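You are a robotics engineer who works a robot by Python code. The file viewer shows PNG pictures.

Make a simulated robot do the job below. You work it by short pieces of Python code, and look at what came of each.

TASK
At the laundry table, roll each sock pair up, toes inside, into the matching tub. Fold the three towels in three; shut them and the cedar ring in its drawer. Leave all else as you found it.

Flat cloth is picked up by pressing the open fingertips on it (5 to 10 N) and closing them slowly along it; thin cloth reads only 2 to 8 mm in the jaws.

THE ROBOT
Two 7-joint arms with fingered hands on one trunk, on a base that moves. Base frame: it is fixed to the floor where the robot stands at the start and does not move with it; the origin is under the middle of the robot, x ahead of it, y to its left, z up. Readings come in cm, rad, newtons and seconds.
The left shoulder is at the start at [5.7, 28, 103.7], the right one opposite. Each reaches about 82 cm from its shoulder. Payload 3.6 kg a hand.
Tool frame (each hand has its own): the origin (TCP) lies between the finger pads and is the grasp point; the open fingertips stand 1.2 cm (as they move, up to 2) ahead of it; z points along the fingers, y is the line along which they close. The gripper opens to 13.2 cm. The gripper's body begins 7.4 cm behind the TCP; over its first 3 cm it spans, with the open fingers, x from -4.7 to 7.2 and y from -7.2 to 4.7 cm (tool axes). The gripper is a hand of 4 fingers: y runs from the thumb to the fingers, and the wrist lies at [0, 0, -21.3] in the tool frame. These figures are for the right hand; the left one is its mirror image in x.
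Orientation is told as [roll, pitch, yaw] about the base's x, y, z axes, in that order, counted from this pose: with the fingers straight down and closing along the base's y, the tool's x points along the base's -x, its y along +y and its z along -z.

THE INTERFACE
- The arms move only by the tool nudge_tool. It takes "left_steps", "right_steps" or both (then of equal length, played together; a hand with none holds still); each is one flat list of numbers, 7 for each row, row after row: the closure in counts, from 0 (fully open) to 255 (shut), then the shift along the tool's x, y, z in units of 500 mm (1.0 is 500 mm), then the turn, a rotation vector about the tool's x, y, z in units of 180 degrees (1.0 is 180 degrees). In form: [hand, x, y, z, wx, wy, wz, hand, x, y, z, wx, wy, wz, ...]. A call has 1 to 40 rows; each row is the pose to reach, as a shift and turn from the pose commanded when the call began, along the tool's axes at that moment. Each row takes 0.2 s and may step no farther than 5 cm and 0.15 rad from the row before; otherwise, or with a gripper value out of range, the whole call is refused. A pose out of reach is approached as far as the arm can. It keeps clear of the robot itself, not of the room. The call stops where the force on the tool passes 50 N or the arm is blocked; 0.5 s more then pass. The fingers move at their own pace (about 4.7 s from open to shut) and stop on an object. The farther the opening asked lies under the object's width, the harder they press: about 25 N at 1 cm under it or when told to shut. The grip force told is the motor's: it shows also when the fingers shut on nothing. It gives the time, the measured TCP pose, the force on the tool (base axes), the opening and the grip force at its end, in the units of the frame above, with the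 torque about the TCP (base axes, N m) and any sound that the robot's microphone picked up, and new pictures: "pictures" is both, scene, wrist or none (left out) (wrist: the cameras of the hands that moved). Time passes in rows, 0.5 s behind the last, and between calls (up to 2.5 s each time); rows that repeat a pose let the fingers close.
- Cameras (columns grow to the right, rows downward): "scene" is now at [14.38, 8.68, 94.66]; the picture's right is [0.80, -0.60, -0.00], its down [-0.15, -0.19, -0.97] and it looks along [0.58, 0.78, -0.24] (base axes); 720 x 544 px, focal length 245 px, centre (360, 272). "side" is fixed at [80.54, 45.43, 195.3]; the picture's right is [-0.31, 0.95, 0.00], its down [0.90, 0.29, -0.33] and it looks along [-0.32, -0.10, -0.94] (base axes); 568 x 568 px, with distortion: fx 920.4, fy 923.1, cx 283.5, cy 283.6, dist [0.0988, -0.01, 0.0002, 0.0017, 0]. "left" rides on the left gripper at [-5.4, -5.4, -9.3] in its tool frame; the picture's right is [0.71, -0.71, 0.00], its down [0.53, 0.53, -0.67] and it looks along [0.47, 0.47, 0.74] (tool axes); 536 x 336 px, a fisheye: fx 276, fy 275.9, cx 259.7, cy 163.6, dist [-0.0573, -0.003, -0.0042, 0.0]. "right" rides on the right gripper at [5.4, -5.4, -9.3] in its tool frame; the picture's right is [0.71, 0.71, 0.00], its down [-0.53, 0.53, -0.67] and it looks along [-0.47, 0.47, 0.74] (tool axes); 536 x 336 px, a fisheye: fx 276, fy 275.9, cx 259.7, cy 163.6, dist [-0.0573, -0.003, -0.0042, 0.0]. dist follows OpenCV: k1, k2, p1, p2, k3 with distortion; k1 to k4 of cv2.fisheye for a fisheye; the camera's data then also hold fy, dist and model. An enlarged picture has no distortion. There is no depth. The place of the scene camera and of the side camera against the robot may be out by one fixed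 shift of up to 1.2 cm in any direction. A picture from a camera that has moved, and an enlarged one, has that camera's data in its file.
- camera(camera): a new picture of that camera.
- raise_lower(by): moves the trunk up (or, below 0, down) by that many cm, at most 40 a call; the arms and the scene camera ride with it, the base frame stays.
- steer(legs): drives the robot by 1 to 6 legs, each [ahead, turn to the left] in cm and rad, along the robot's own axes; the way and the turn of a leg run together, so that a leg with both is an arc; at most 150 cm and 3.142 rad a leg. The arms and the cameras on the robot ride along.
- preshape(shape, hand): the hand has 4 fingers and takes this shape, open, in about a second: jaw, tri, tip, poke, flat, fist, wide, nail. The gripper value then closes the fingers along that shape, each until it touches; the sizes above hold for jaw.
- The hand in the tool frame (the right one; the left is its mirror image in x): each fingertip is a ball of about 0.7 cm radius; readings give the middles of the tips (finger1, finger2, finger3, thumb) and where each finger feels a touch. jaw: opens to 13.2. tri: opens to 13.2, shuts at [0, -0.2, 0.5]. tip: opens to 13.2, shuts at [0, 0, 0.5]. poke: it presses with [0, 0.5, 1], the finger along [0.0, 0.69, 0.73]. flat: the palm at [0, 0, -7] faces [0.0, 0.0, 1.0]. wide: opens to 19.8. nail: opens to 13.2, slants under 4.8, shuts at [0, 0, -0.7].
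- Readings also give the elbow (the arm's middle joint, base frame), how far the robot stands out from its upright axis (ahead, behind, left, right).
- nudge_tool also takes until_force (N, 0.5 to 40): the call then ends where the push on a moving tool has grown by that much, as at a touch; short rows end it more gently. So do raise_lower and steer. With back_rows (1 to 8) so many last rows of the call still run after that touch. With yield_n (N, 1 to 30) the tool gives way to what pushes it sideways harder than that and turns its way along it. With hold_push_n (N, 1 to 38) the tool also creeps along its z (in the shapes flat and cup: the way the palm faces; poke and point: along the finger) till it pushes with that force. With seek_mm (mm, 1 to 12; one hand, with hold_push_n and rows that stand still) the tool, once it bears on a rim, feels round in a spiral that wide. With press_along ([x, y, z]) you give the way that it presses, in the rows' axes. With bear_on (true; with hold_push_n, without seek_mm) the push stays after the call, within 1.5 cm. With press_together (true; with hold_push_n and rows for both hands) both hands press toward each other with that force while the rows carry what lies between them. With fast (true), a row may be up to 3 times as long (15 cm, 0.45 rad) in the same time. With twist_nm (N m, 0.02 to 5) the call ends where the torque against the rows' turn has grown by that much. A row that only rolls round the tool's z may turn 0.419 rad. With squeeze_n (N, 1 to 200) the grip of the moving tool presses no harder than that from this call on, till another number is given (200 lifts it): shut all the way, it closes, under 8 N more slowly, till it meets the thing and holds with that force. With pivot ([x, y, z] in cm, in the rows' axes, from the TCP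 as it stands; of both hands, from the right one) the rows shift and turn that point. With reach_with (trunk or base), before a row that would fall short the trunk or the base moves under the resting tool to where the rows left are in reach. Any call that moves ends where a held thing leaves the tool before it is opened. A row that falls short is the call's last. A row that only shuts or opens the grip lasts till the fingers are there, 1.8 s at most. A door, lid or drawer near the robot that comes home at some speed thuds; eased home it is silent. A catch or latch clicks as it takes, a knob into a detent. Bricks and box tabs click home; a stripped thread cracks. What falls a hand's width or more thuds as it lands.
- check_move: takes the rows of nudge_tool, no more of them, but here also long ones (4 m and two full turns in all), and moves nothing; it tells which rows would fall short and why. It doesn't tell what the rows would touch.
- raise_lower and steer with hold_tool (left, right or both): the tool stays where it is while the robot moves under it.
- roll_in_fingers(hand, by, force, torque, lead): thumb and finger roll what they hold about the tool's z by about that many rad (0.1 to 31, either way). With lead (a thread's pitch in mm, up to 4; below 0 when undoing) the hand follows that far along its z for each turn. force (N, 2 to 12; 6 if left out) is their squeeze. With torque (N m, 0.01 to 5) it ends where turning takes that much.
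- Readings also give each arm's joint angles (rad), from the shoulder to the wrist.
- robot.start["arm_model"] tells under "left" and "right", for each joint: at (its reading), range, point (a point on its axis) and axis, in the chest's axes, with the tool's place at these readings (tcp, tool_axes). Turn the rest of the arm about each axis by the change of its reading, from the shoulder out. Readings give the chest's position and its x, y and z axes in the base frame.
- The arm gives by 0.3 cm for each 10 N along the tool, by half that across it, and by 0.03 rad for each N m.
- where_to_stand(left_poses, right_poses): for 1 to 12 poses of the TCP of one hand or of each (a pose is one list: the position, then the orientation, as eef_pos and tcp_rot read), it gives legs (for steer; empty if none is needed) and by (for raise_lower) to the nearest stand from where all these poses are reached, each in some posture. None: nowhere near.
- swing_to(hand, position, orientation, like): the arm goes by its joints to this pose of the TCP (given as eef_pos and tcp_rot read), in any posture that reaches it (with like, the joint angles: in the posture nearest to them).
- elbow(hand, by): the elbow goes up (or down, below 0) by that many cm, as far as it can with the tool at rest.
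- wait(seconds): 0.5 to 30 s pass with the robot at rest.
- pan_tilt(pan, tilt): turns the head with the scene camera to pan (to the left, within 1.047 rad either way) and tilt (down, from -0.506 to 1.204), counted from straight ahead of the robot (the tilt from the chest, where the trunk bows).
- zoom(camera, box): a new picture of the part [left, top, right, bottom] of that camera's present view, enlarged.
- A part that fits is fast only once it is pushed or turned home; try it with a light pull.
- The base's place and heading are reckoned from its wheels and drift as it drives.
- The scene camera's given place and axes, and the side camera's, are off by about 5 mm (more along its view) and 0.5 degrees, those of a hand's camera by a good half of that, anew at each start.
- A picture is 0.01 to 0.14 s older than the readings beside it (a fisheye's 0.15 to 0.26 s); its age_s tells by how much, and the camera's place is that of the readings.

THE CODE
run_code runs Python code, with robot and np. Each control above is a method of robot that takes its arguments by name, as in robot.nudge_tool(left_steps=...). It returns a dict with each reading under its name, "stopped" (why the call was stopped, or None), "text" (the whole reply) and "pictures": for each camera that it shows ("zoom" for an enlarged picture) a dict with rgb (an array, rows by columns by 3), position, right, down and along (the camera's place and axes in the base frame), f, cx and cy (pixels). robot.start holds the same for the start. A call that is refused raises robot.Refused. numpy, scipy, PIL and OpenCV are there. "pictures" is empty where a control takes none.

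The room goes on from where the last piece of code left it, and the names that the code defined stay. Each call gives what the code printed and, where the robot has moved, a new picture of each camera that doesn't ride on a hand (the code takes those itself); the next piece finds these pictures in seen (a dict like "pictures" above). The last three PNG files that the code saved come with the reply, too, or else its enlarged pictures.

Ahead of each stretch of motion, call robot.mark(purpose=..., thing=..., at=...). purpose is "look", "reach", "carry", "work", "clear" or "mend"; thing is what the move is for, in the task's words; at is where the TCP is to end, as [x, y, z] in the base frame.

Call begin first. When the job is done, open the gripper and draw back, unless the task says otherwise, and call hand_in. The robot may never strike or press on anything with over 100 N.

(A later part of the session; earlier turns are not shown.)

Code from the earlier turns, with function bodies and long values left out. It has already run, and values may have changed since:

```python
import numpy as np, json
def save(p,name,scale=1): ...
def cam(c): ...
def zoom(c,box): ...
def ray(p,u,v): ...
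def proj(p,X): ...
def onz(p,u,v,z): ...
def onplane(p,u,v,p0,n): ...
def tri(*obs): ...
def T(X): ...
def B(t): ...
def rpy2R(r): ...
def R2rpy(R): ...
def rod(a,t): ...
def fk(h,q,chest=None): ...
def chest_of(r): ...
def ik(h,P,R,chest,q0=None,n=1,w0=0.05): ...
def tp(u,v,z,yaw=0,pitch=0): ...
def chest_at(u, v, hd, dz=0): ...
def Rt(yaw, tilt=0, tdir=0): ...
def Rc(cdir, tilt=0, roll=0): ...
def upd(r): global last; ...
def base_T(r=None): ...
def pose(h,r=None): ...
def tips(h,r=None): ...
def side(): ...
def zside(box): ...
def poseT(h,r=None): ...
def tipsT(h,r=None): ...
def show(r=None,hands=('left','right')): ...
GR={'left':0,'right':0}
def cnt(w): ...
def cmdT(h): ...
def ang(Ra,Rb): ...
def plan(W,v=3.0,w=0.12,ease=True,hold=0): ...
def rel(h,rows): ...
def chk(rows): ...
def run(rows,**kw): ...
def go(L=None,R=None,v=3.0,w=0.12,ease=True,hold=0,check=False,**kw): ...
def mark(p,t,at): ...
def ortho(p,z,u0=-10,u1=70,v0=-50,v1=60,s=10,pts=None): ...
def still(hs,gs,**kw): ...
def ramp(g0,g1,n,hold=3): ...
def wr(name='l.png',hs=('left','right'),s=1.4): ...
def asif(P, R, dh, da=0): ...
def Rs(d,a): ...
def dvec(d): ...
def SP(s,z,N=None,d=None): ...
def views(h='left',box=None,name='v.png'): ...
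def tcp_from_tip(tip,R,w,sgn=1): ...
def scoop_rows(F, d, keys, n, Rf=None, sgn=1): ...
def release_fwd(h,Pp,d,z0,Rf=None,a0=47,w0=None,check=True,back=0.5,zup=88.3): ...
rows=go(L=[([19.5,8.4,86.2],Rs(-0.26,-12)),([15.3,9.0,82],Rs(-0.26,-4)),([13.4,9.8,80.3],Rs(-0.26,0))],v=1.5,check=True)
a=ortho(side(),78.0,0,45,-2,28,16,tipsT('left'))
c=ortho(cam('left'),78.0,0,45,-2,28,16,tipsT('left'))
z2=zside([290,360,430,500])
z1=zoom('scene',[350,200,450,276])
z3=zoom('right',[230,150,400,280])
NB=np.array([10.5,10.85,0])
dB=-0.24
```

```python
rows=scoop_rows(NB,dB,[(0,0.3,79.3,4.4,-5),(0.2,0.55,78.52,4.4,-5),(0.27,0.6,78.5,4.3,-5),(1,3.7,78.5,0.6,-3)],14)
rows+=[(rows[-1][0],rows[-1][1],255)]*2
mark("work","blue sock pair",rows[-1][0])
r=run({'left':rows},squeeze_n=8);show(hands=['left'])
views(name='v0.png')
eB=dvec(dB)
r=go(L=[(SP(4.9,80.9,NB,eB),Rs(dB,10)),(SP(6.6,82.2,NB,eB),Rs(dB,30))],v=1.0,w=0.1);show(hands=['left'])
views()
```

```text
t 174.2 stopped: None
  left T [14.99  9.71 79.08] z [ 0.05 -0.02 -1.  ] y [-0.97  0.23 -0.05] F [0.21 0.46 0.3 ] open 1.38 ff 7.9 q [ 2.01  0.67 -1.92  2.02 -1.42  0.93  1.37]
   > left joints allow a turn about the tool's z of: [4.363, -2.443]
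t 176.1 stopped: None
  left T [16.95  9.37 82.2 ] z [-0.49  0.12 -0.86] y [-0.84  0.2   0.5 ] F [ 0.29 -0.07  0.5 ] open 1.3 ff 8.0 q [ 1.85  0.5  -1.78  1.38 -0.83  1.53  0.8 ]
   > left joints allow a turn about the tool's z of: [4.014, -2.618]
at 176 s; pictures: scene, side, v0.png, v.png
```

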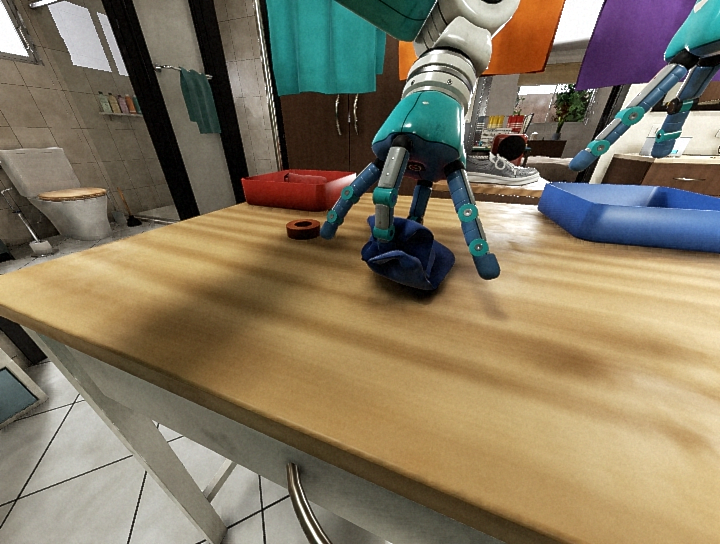

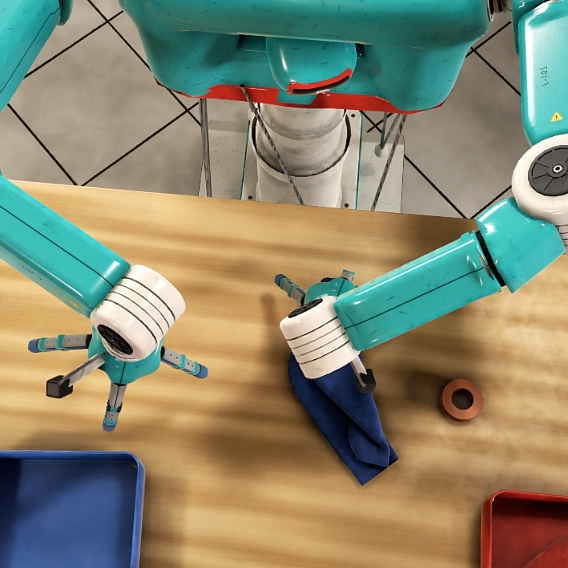

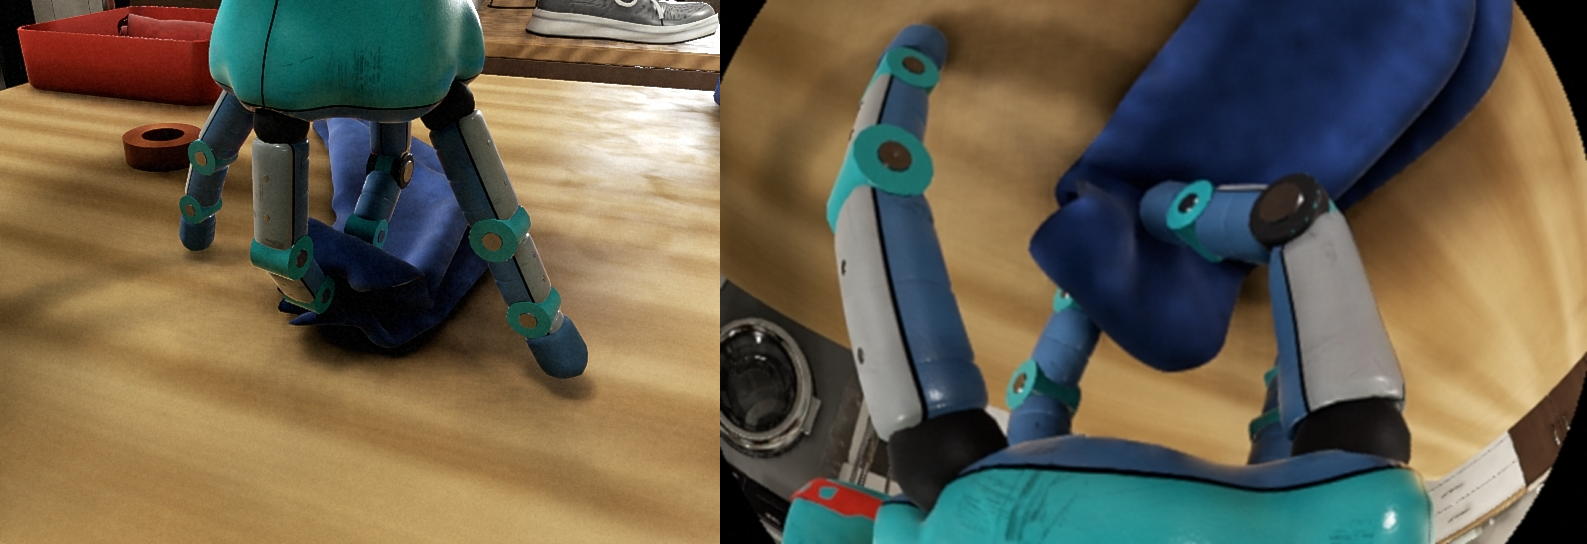

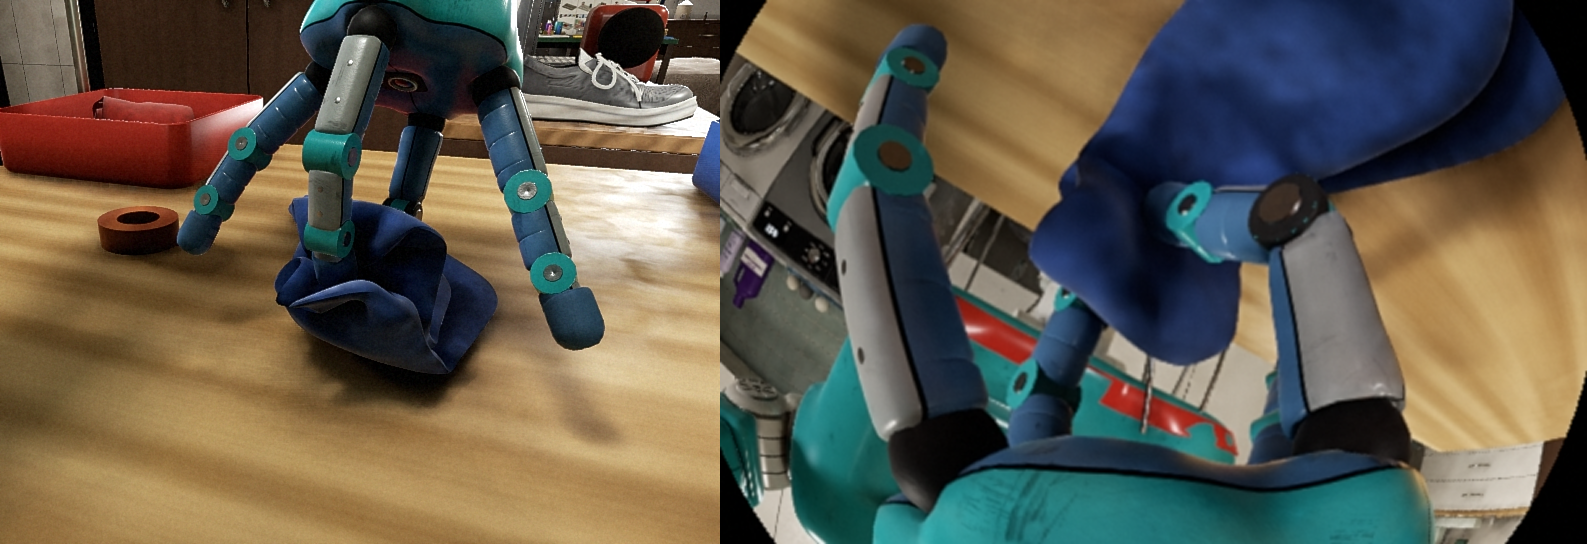

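```python
mark("work","blue sock pair",SP(10.6,80.5,NB,eB))
dd=-0.15
rows=go(L=[(SP(9.0,82.2,NB,eB),Rs(dd,42)),(SP(10.5,81.2,NB,eB),Rs(dd,44)),(SP(10.7,80.5,NB,eB),Rs(dd,37)),(SP(11.2,81.0,NB,eB),Rs(dd,33),cnt(2.2)),(SP(12.6,82.0,NB,eB),Rs(dd,25),cnt(3.4)),(SP(12.3,85.3,NB,eB),Rs(dd,8),cnt(4.8)),(SP(9.5,86,NB,eB),Rs(dd,-10),cnt(5.8))],v=1.2,w=0.09,check=True)
r=run(rows);show(hands=['left'])
views()
a=ortho(cam('left'),79.0,8,42,-4,26,18,tipsT('left'));c=ortho(side(),79.0,8,42,-4,26,18,tipsT('left'))
save(np.hstack([a,c]),'o1.png')
```

```text
20 rows: every row is in reach
left fingertips at the last pose, as now bent (base frame): [[46.5, 49.2, 85.6], [46.4, 41.6, 85.7], [47.7, 33.4, 85.9], [47.9, 41.7, 85.8]]
t 180.6 stopped: None
  left T [19.66  8.53 85.99] z [ 0.18 -0.03 -0.98] y [-0.97  0.15 -0.18] F [ 0.48  0.3  -0.8 ] open 5.79 ff 0.1 q [ 2.17  0.7  -1.92  1.94 -1.33  0.95  1.37]
   > left joints allow a turn about the tool's z of: [4.363, -2.443]
at 181 s; pictures: scene, side, v.png, o1.png
```

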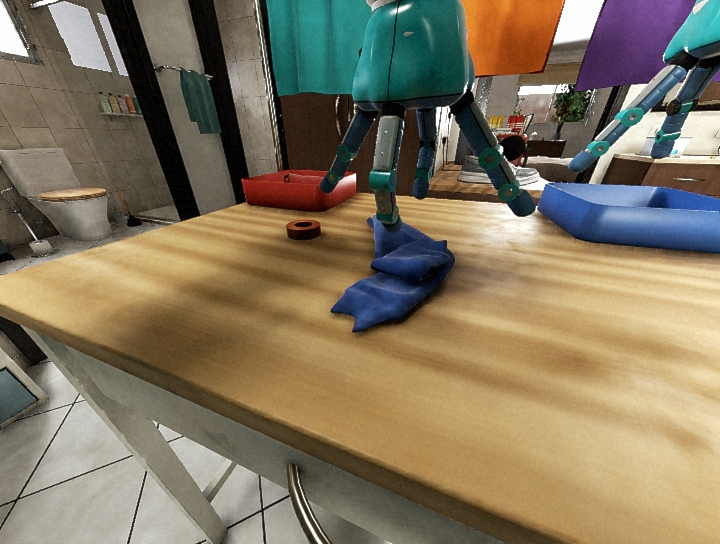

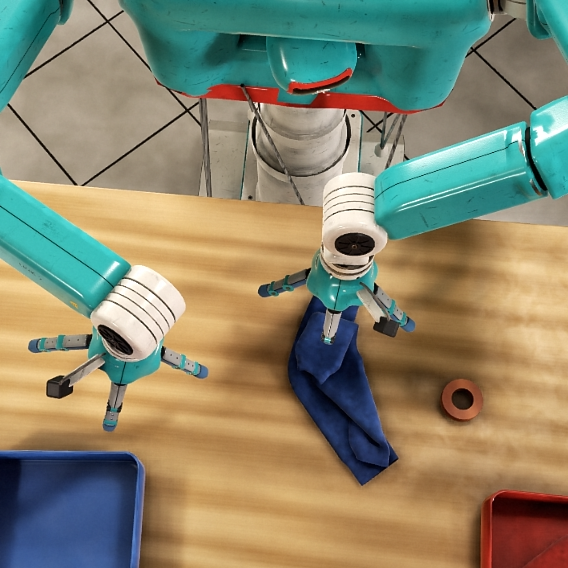

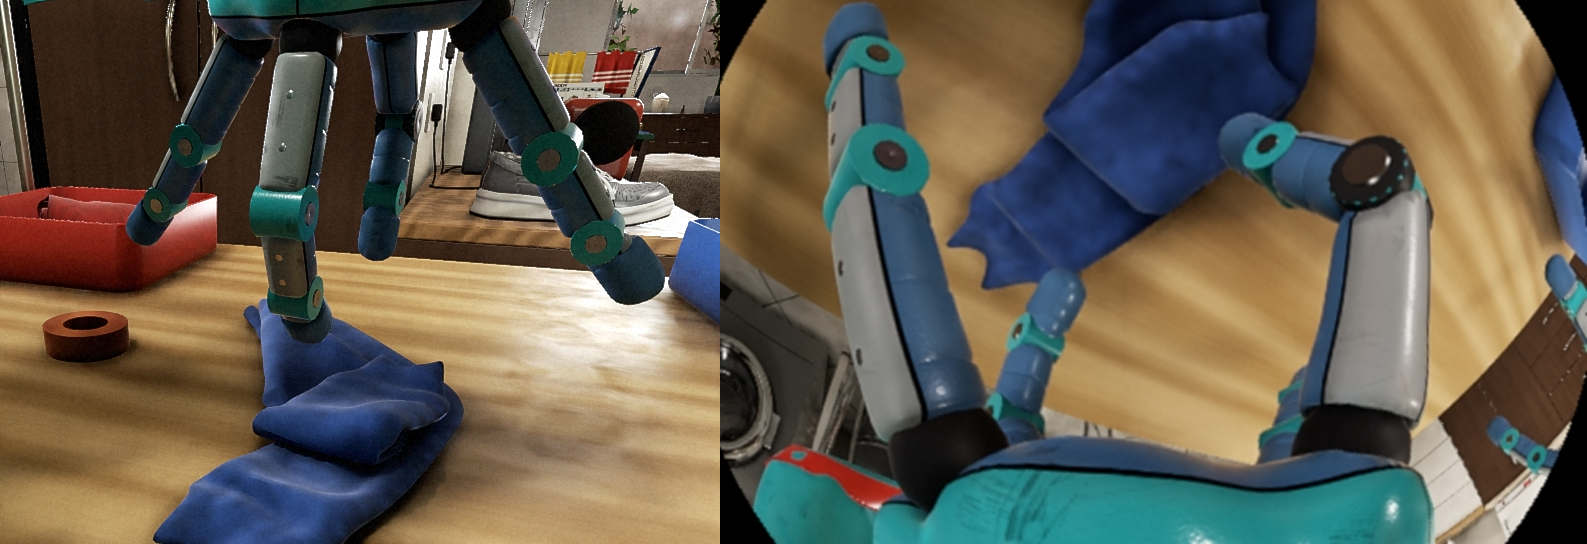

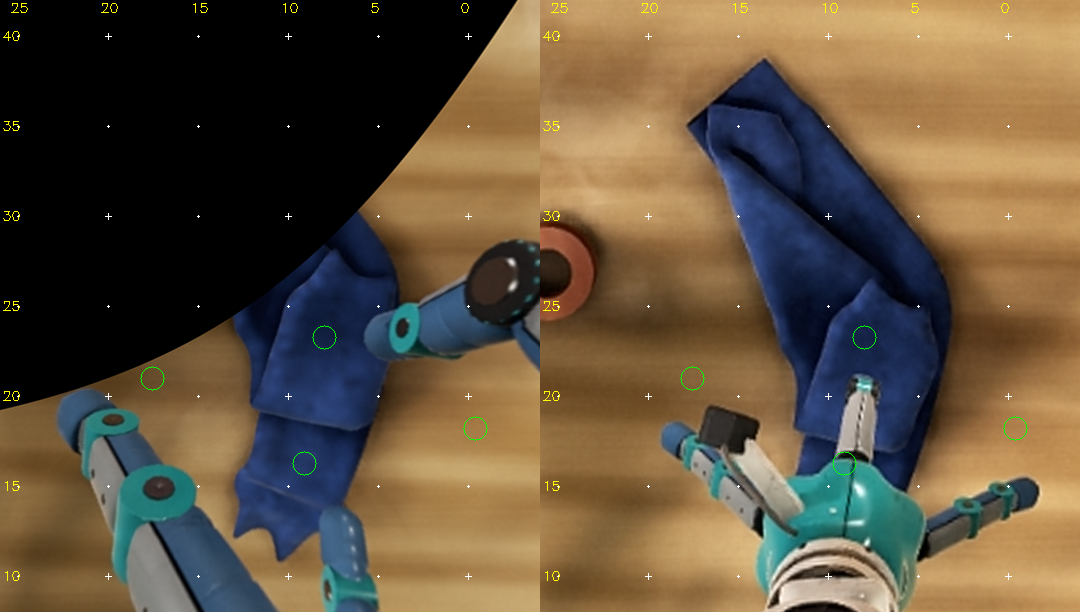

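```python
z1=zoom('scene',[350,215,470,306]);save(z1,'z1.png',1.3)
z2=zside([275,300,395,420]);save(z2,'z2.png',1.3)
pl=cam('left');ps=cam('scene');pd=side()
for n,a,b in [('flap tip L',(1268-720,15),(319,385)),]:
    print(tri((pl,a[0]/1.619,a[1]/1.619),(pd,*b)),T(tri((pl,a[0]/1.619,a[1]/1.619),(pd,*b))[0]))
z3=zoom('left',[180,0,400,160]);save(z3,'z3.png',1.5)
```

```text
(array([54.81, 42.59, 80.97]), array([0.41, 0.41])) [27.46  7.69 80.97]
at 181 s; pictures: z1.png, z2.png, z3.png
```

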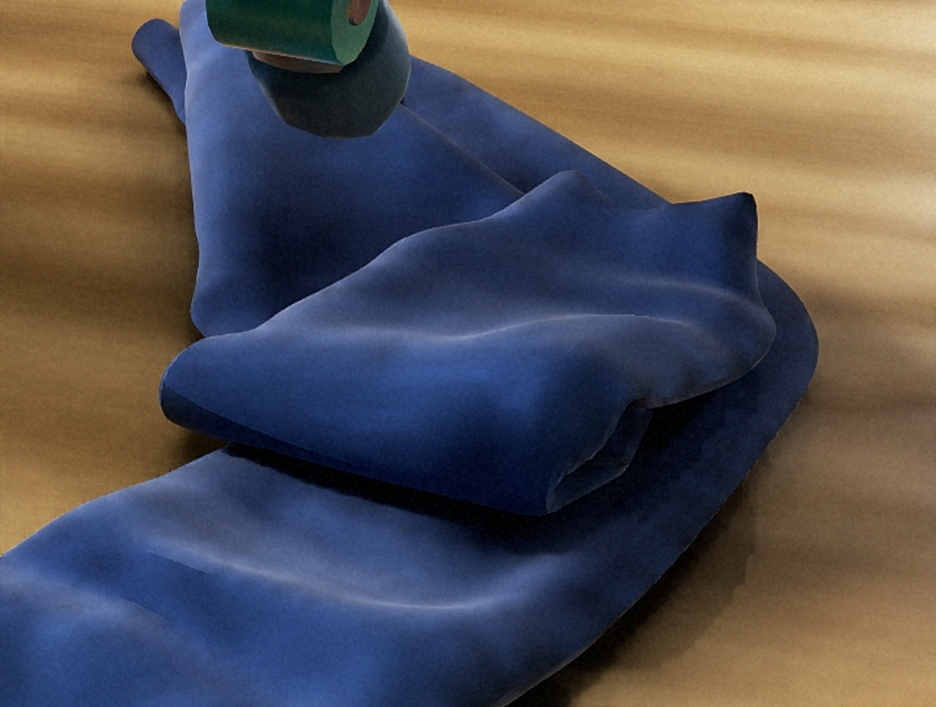

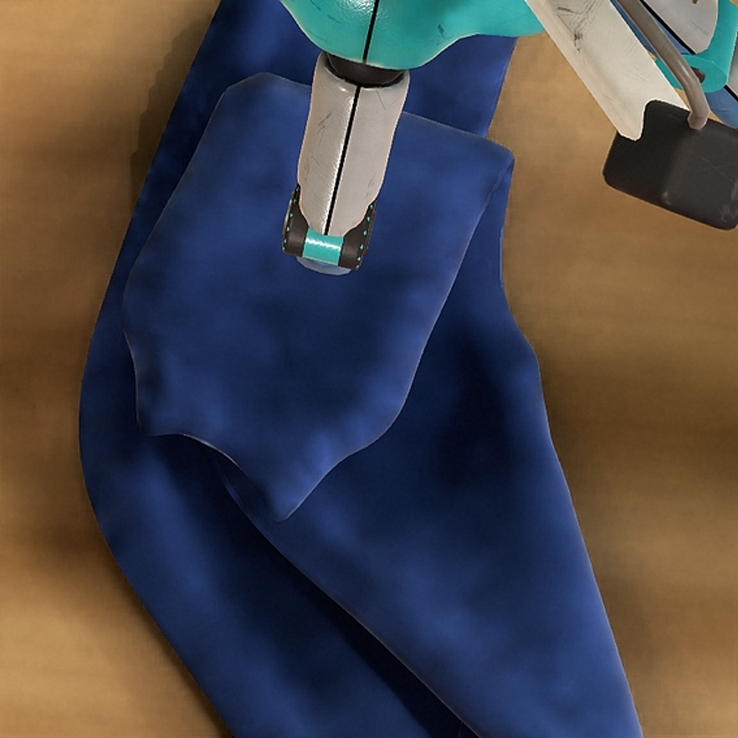

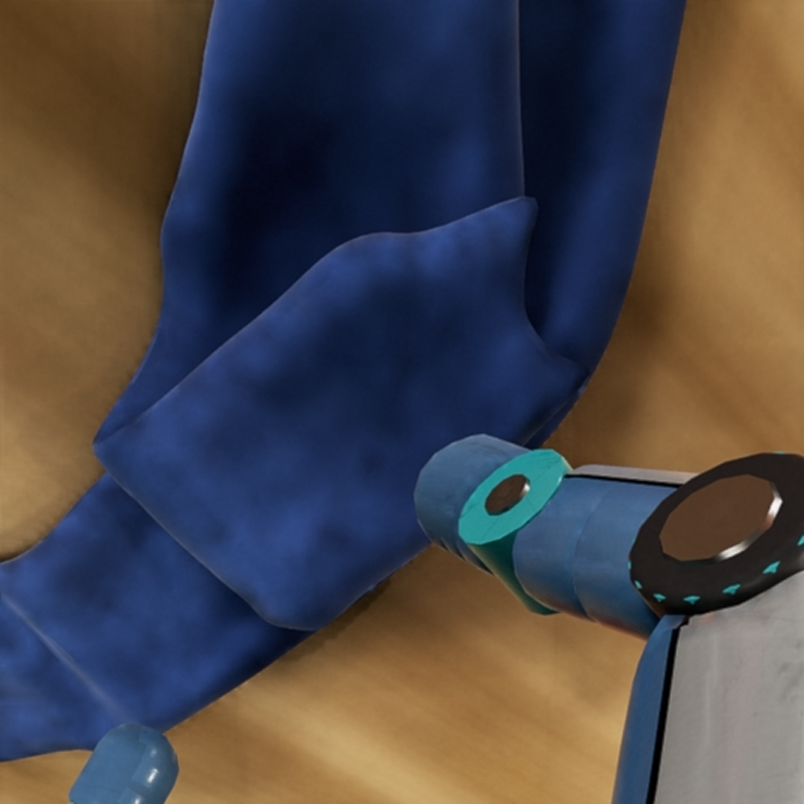

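```python
dd=-0.24;w=9.5
def thumb_pose(p,a,w=w): 
    R=Rs(dd,a);return (tcp_from_tip(p,R,w,-1),R,cnt(w))
mark("mend","blue sock pair",thumb_pose([13.5,10,81],15)[0])
rows=go(L=[thumb_pose([28.8,6.3,84],20),thumb_pose([28.6,6.3,79.9],27),thumb_pose([27,6.6,79.35],27),thumb_pose([22,7.8,79.5],27),thumb_pose([18.5,8.7,80.6],24),thumb_pose([15,9.5,81.2],20),thumb_pose([14.2,9.7,84],12)],v=1.5,w=0.1,check=True)
r=run(rows);show(hands=['left'])
views()
a=ortho(cam('left'),78.3,2,36,-4,26,18,tipsT('left'));c=ortho(side(),78.3,2,36,-4,26,18,tipsT('left'))
save(np.hstack([a,c]),'o1.png')
```

```text
22 rows: every row is in reach
left fingertips at the last pose, as now bent (base frame): [[36.5, 50.7, 86.1], [32.7, 41.7, 85.9], [36.3, 32.6, 86.1], [39.7, 41.6, 84.4]]
t 185.4 stopped: None
  left T [ 9.16 10.92 85.64] z [-0.21  0.05 -0.98] y [-0.95  0.23  0.22] F [ 0.58 -0.14  0.1 ] open 9.42 ff 0.0 q [ 2.09  0.75 -1.82  2.04 -1.    1.13  1.17]
   > left joints allow a turn about the tool's z of: [4.363, -2.793]
at 186 s; pictures: scene, side, v.png, o1.png
```

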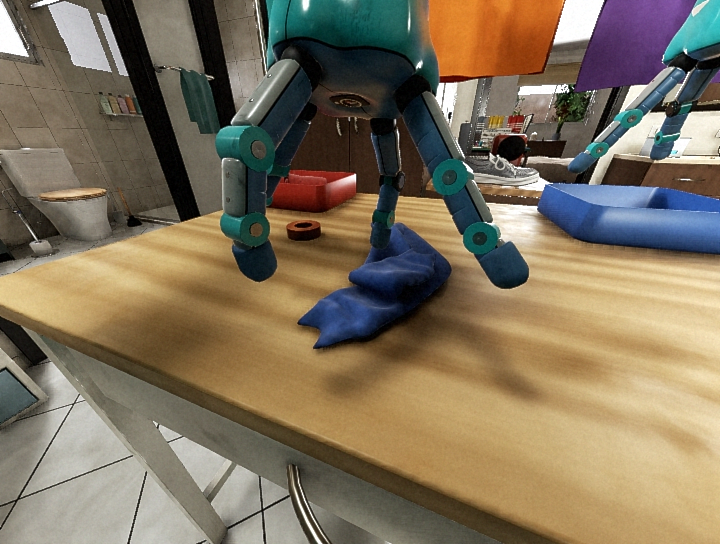

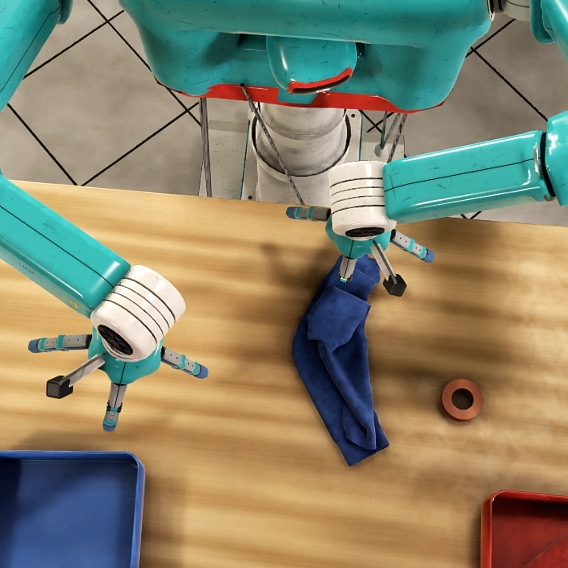

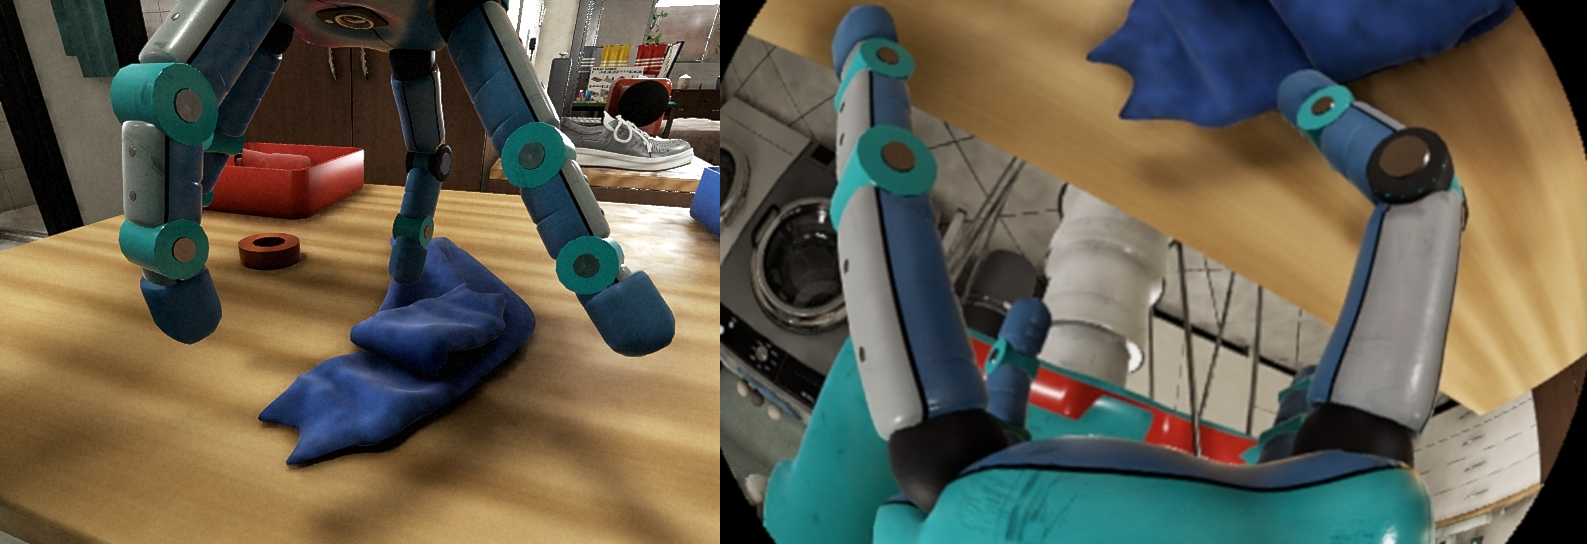

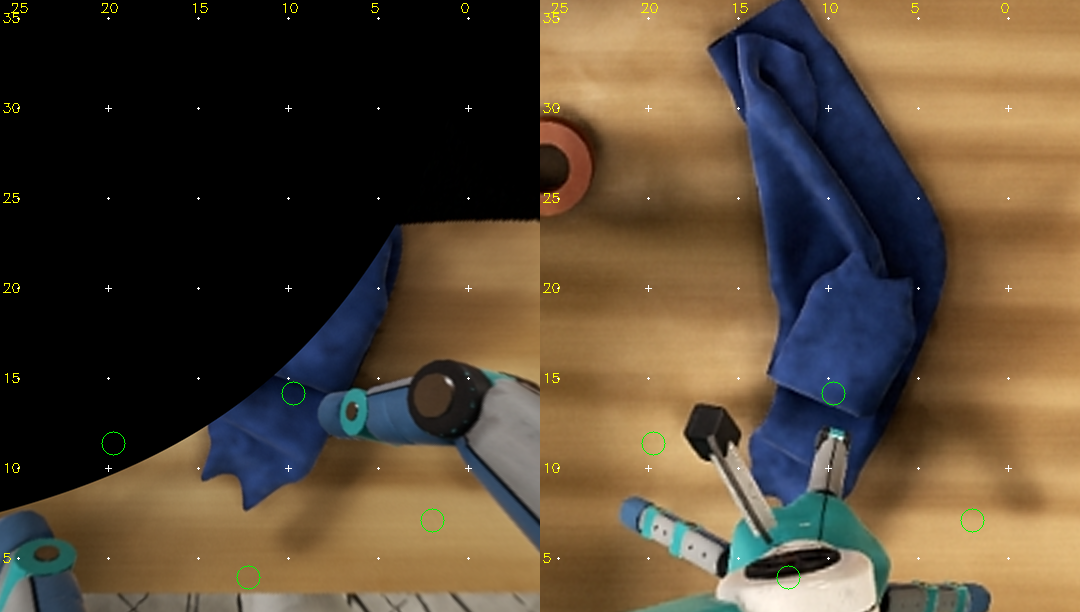

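```python
NB=np.array([9.7,12.95,0]);dB=-0.45;eB=dvec(dB)
R=Rs(dB,-3);P=tcp_from_tip(SP(0.35,78.55,NB,eB),R,2.7)
mark("mend","blue sock pair",P)
rows=go(L=[(P+[-0.3,0.1,3.0],R,cnt(3.2)),(P+[0,0,0.9],R,cnt(2.7)),(P+[0,0,0.25],)],v=1.2,check=True)
r=run(rows)
r=still(['left'],[GR['left']]*4,hold_push_n=4);show(hands=['left']);print(tipsT('left'))
views(name='v0.png')
```

```text
15 rows: every row is in reach
left fingertips at the last pose, as now bent (base frame): [[40.6, 52.0, 79.8], [33.4, 44.4, 78.6], [36.5, 34.3, 80.0], [43.9, 42.0, 79.2]]
t 189.8 stopped: stopped in row 2 (left hand): the held thing left the tool; the commanded pose is now the measured one
  left T [11.83 11.99 79.37] z [ 0.05 -0.02 -1.  ] y [-0.9   0.44 -0.05] F [ 0.75  0.13 -0.2 ] open 2.46 ff 0.1 q [ 2.04  0.74 -1.95  2.18 -1.49  0.9   1.26]
   > left joints allow a turn about the tool's z of: [4.189, -1.745]
   > stopped in row 2 (left hand): the held thing left the tool; the commanded pose is now the measured one
[[15.91 20.38 80.09]
 [10.11 12.86 78.68]
 [ 7.74  3.54 80.08]
 [13.7  11.04 78.99]]
at 190 s; pictures: scene, side, v0.png
```

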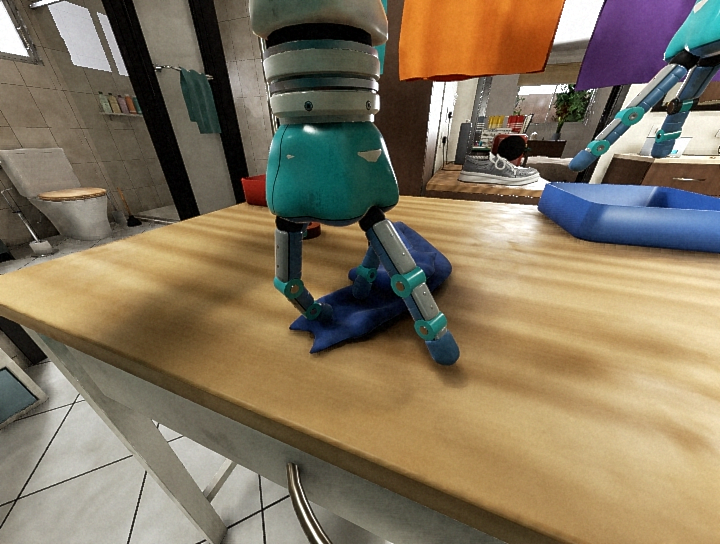

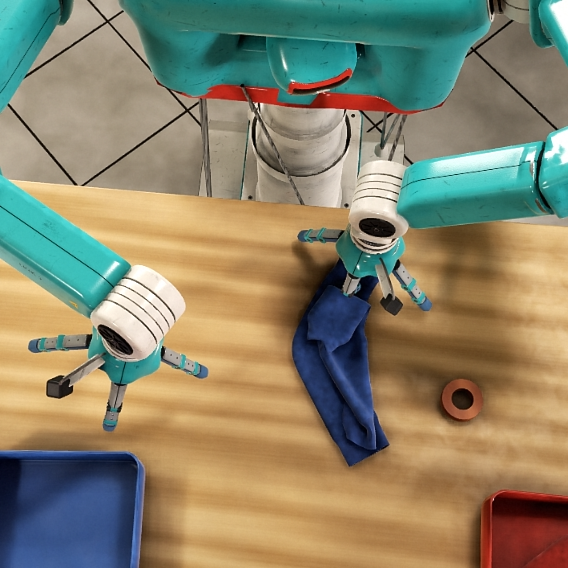

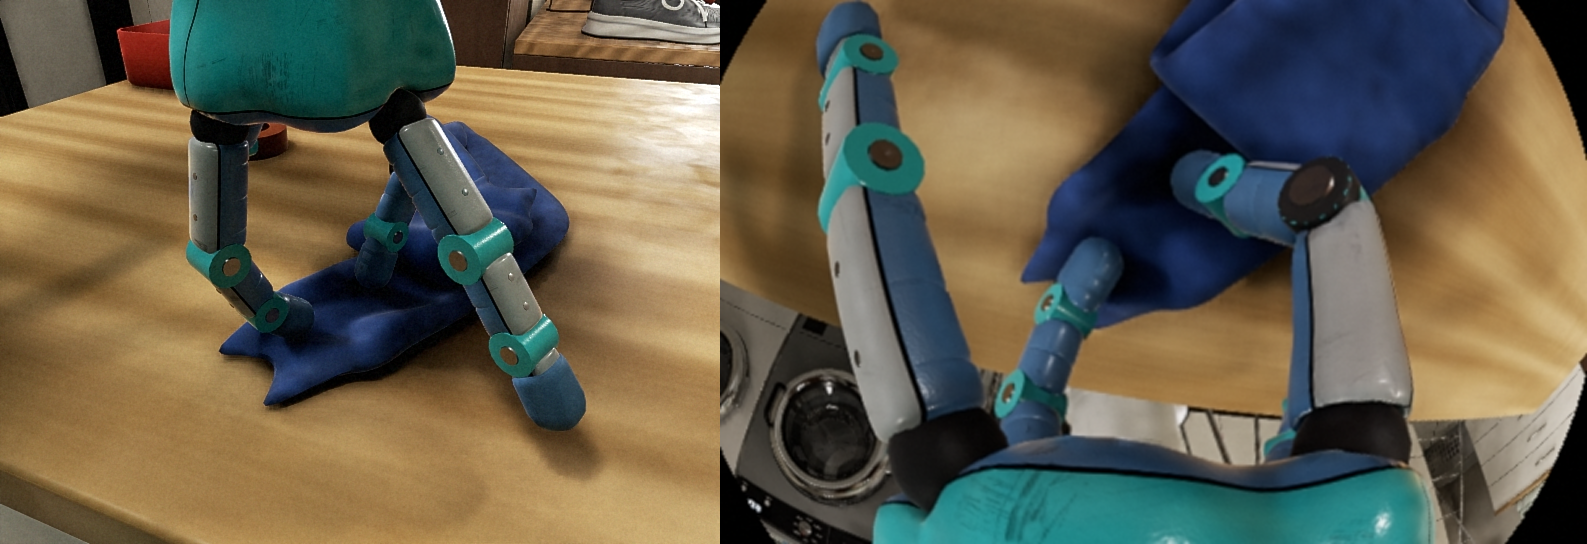

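```python
p,R=cmdT('left');R=Rs(dB,-1)
p1=p-0.4*eB
rows=[(p-0.2*eB,R,cnt(2.9)),(p1,R,cnt(3.3))]+[(p1,R,cnt(3.3))]*3
r=run({'left':rows},hold_push_n=5);show(hands=['left'])
r=still(['left'],ramp(GR['left'],255,8,2),hold_push_n=5,squeeze_n=10);show(hands=['left']);print(tipsT('left'))
views(name='v0.png')
```

```text
t 191.3 stopped: None
  left T [11.53 12.12 79.09] z [ 0.02 -0.01 -1.  ] y [-0.9   0.44 -0.02] F [1.77 0.1  6.1 ] open 3.47 ff 0.0 q [ 2.03  0.74 -1.95  2.16 -1.45  0.91  1.22]
   > left joints allow a turn about the tool's z of: [4.189, -2.618]
t 195.4 stopped: None
  left T [11.53 12.15 78.83] z [ 0.02 -0.01 -1.  ] y [-0.9   0.44 -0.02] F [ 1.53 -0.05  5.5 ] open 1.22 ff 9.8 q [ 2.02  0.74 -1.95  2.16 -1.47  0.91  1.23]
   > left joints allow a turn about the tool's z of: [4.189, -2.618]
[[15.12 19.55 78.79]
 [11.   12.42 78.62]
 [ 8.23  5.32 78.46]
 [12.17 11.88 78.63]]
at 195 s; pictures: scene, side, v0.png
```

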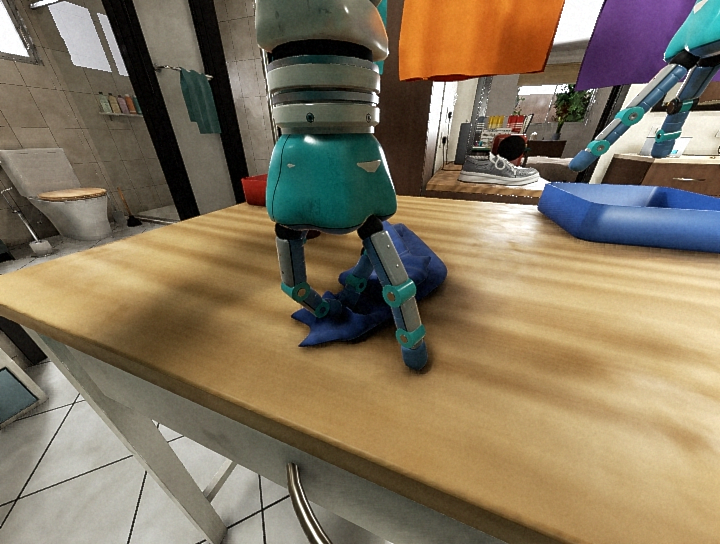

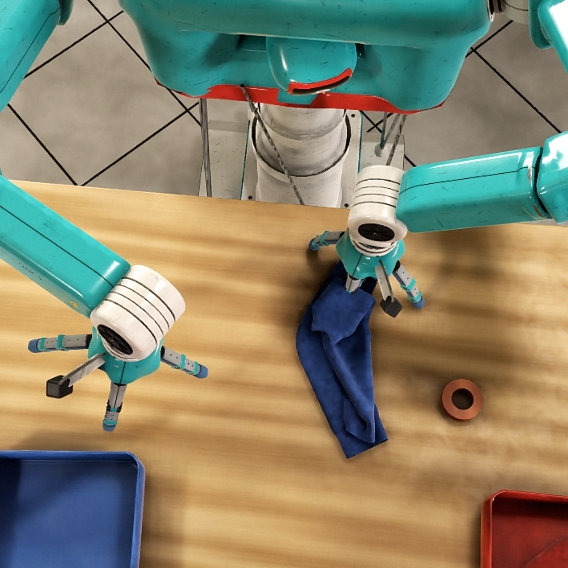

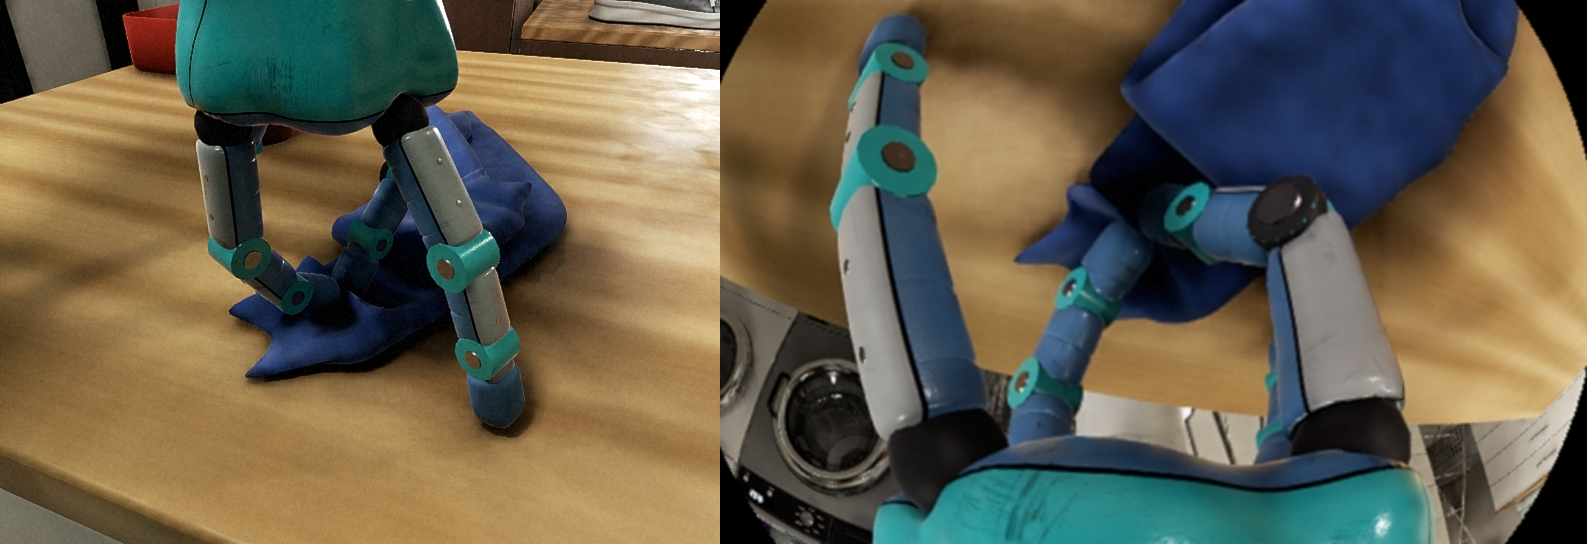

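```python
Pb=np.array([11.55,12.15,0])
mark("work","blue sock pair",SP(4.0,83,Pb,eB))
r=go(L=[(SP(0.7,81.3,Pb,eB),Rs(dB,8)),(SP(3.6,83.0,Pb,eB),Rs(dB,26))],v=1.0,w=0.09);show(hands=['left'])
views()
```

```text
t 197.5 stopped: None
  left T [14.74 10.59 82.91] z [-0.4   0.19 -0.89] y [-0.8   0.39  0.45] F [0.53 0.08 0.5 ] open 1.18 ff 10.5 q [ 1.93  0.55 -1.81  1.57 -0.89  1.46  0.71]
   > left joints allow a turn about the tool's z of: [3.84, -2.793]
at 198 s; pictures: scene, side, v.png
```

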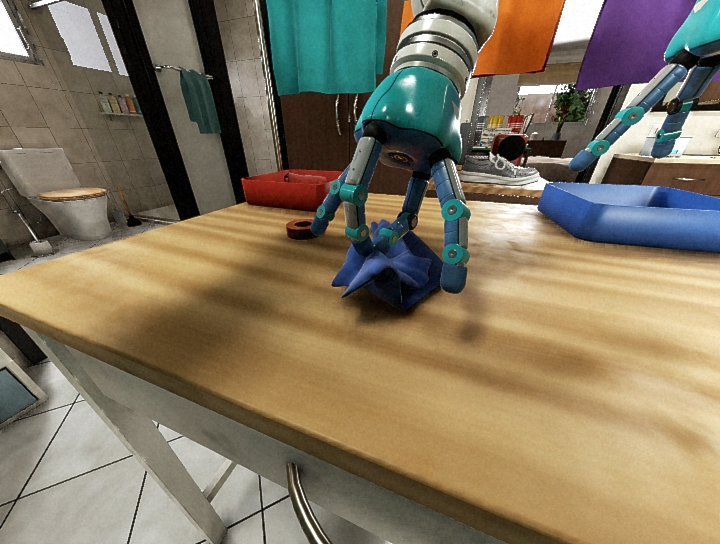

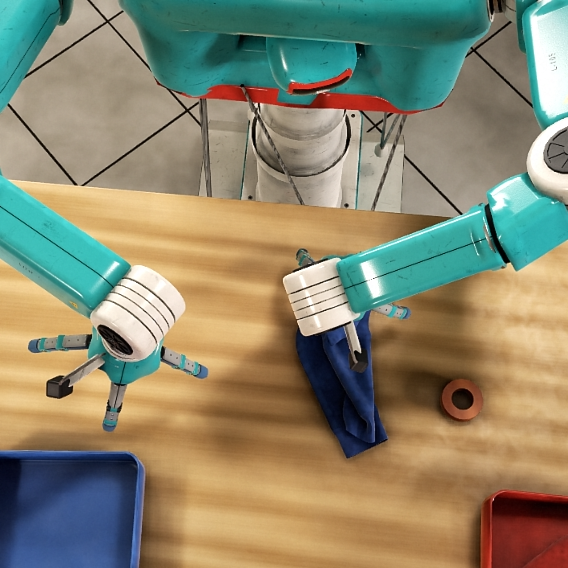

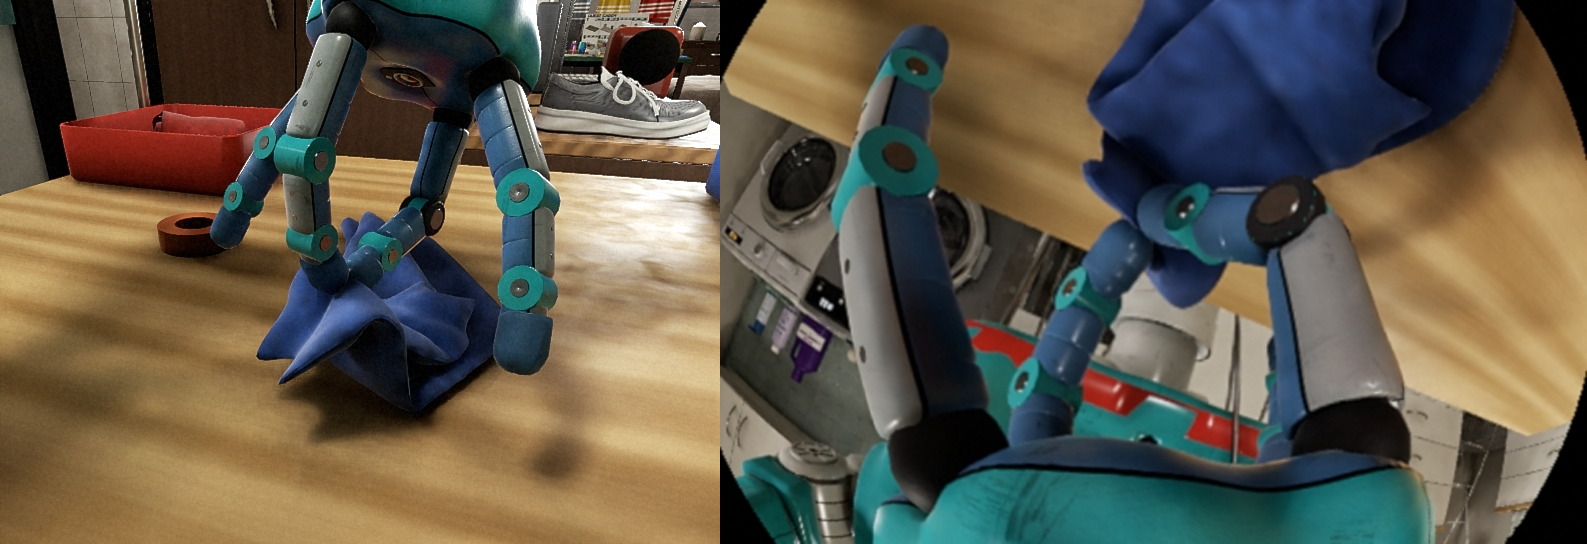

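```python
dd=-0.35
mark("work","blue sock pair",SP(8.0,80.9,Pb,eB))
rows=go(L=[(SP(6.6,82.6,Pb,eB),Rs(dd,38)),(SP(8.0,81.0,Pb,eB),Rs(dd,36)),(SP(8.1,80.6,Pb,eB),Rs(dd,30)),(SP(8.3,80.9,Pb,eB),Rs(dd,26),cnt(2.2)),(SP(8.6,82.0,Pb,eB),Rs(dd,16),cnt(3.6)),(SP(7.8,85,Pb,eB),Rs(dd,0),cnt(5.2)),(SP(5.8,85.5,Pb,eB),Rs(dd,-12),cnt(6.2))],v=1.2,w=0.09,check=True)
r=run(rows);show(hands=['left'])
views()
a=ortho(cam('left'),79.0,4,38,-4,26,18,tipsT('left'));c=ortho(side(),79.0,4,38,-4,26,18,tipsT('left'))
save(np.hstack([a,c]),'o1.png')
```

```text
19 rows: every row is in reach
left fingertips at the last pose, as now bent (base frame): [[45.0, 49.5, 85.1], [43.5, 42.2, 85.2], [43.2, 34.6, 85.1], [44.7, 42.0, 85.4]]
t 202.8 stopped: None
  left T [16.86  9.65 85.54] z [ 0.2  -0.07 -0.98] y [-0.92  0.33 -0.21] F [ 0.67  0.25 -1.  ] open 6.11 ff 0.0 q [ 2.2   0.76 -1.95  2.1  -1.42  0.88  1.3 ]
   > left joints allow a turn about the tool's z of: [4.189, -2.618]
at 203 s; pictures: scene, side, v.png, o1.png
```

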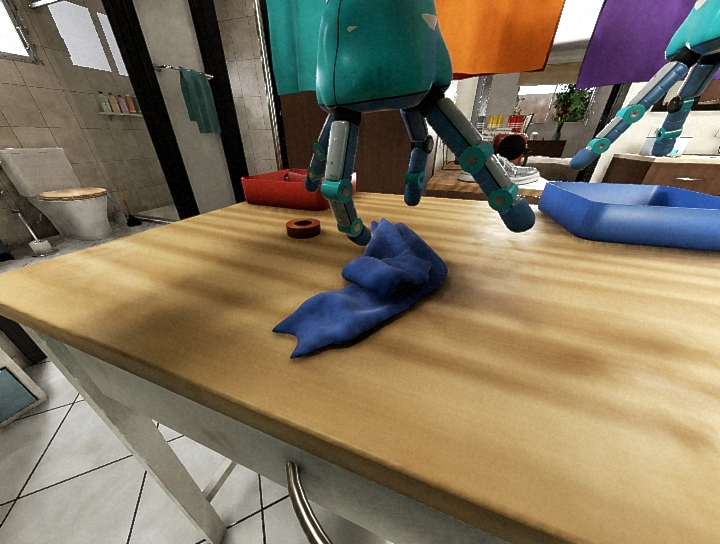

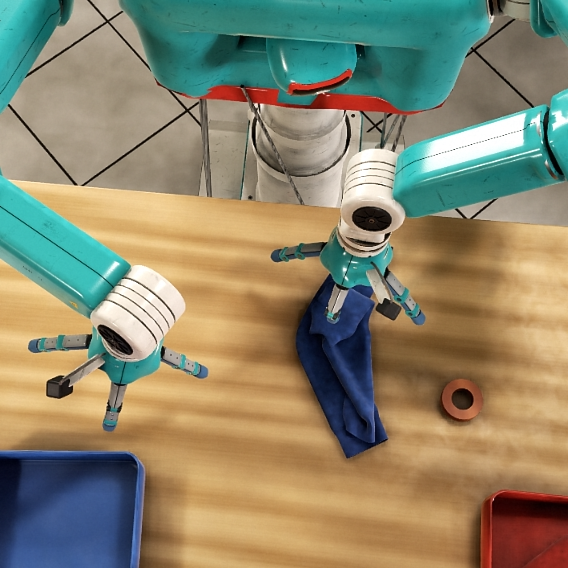

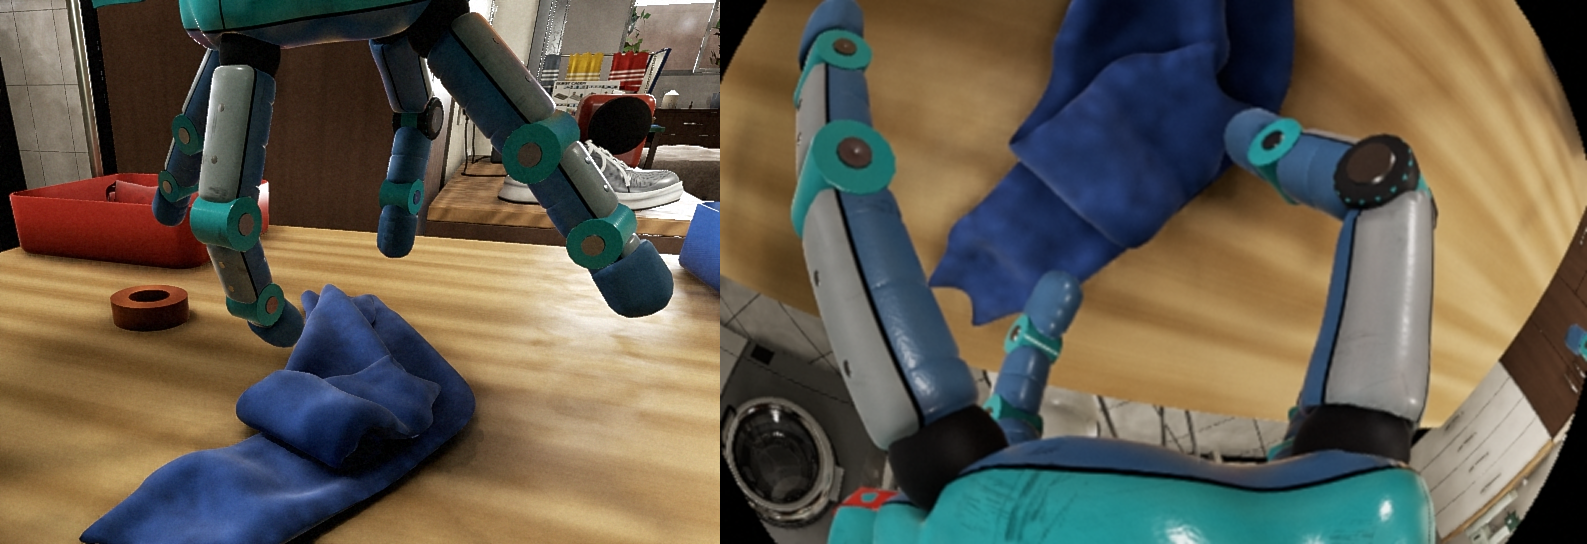

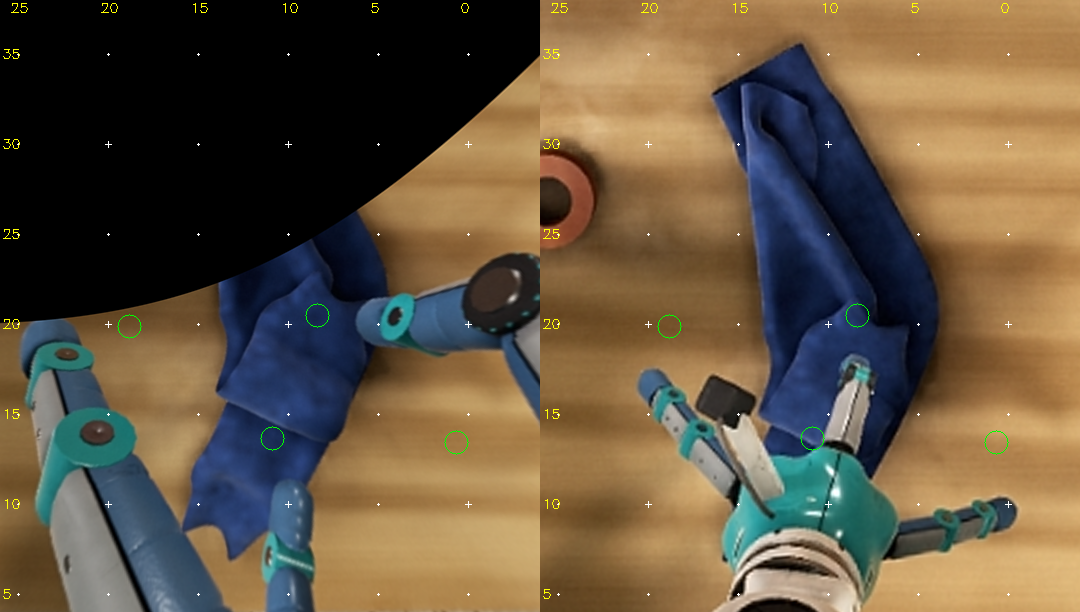

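```python
NB=np.array([8.3,13.9,0]);dB=-0.49;eB=dvec(dB)
R=Rs(dB,-2);P=tcp_from_tip(SP(-1.3,78.45,NB,eB),R,6.0)
mark("mend","blue sock pair",P)
r=go(L=[(P+[0.5,-0.2,3.2],R,cnt(6.0)),(P+[0,0,0.3],)],v=1.4)
r=still(['left'],[GR['left']]*4,hold_push_n=4);show(hands=['left']);print(tipsT('left'))
views(name='v0.png')
```

```text
t 206.3 stopped: None
  left T [10.29 12.8  79.11] z [ 0.03 -0.02 -1.  ] y [-0.88  0.47 -0.04] F [0.67 0.25 3.4 ] open 6.02 ff 0.0 q [ 2.09  0.74 -2.01  2.23 -1.49  0.84  1.25]
   > left_touch: [-, [0.0, 3.65, 1.22], -, -]
   > left joints allow a turn about the tool's z of: [4.189, -1.745]
[[14.72 21.33 80.1 ]
 [ 7.08 14.54 78.52]
 [ 5.7   4.33 80.03]
 [13.57 11.08 78.76]]
at 206 s; pictures: scene, side, v0.png
```

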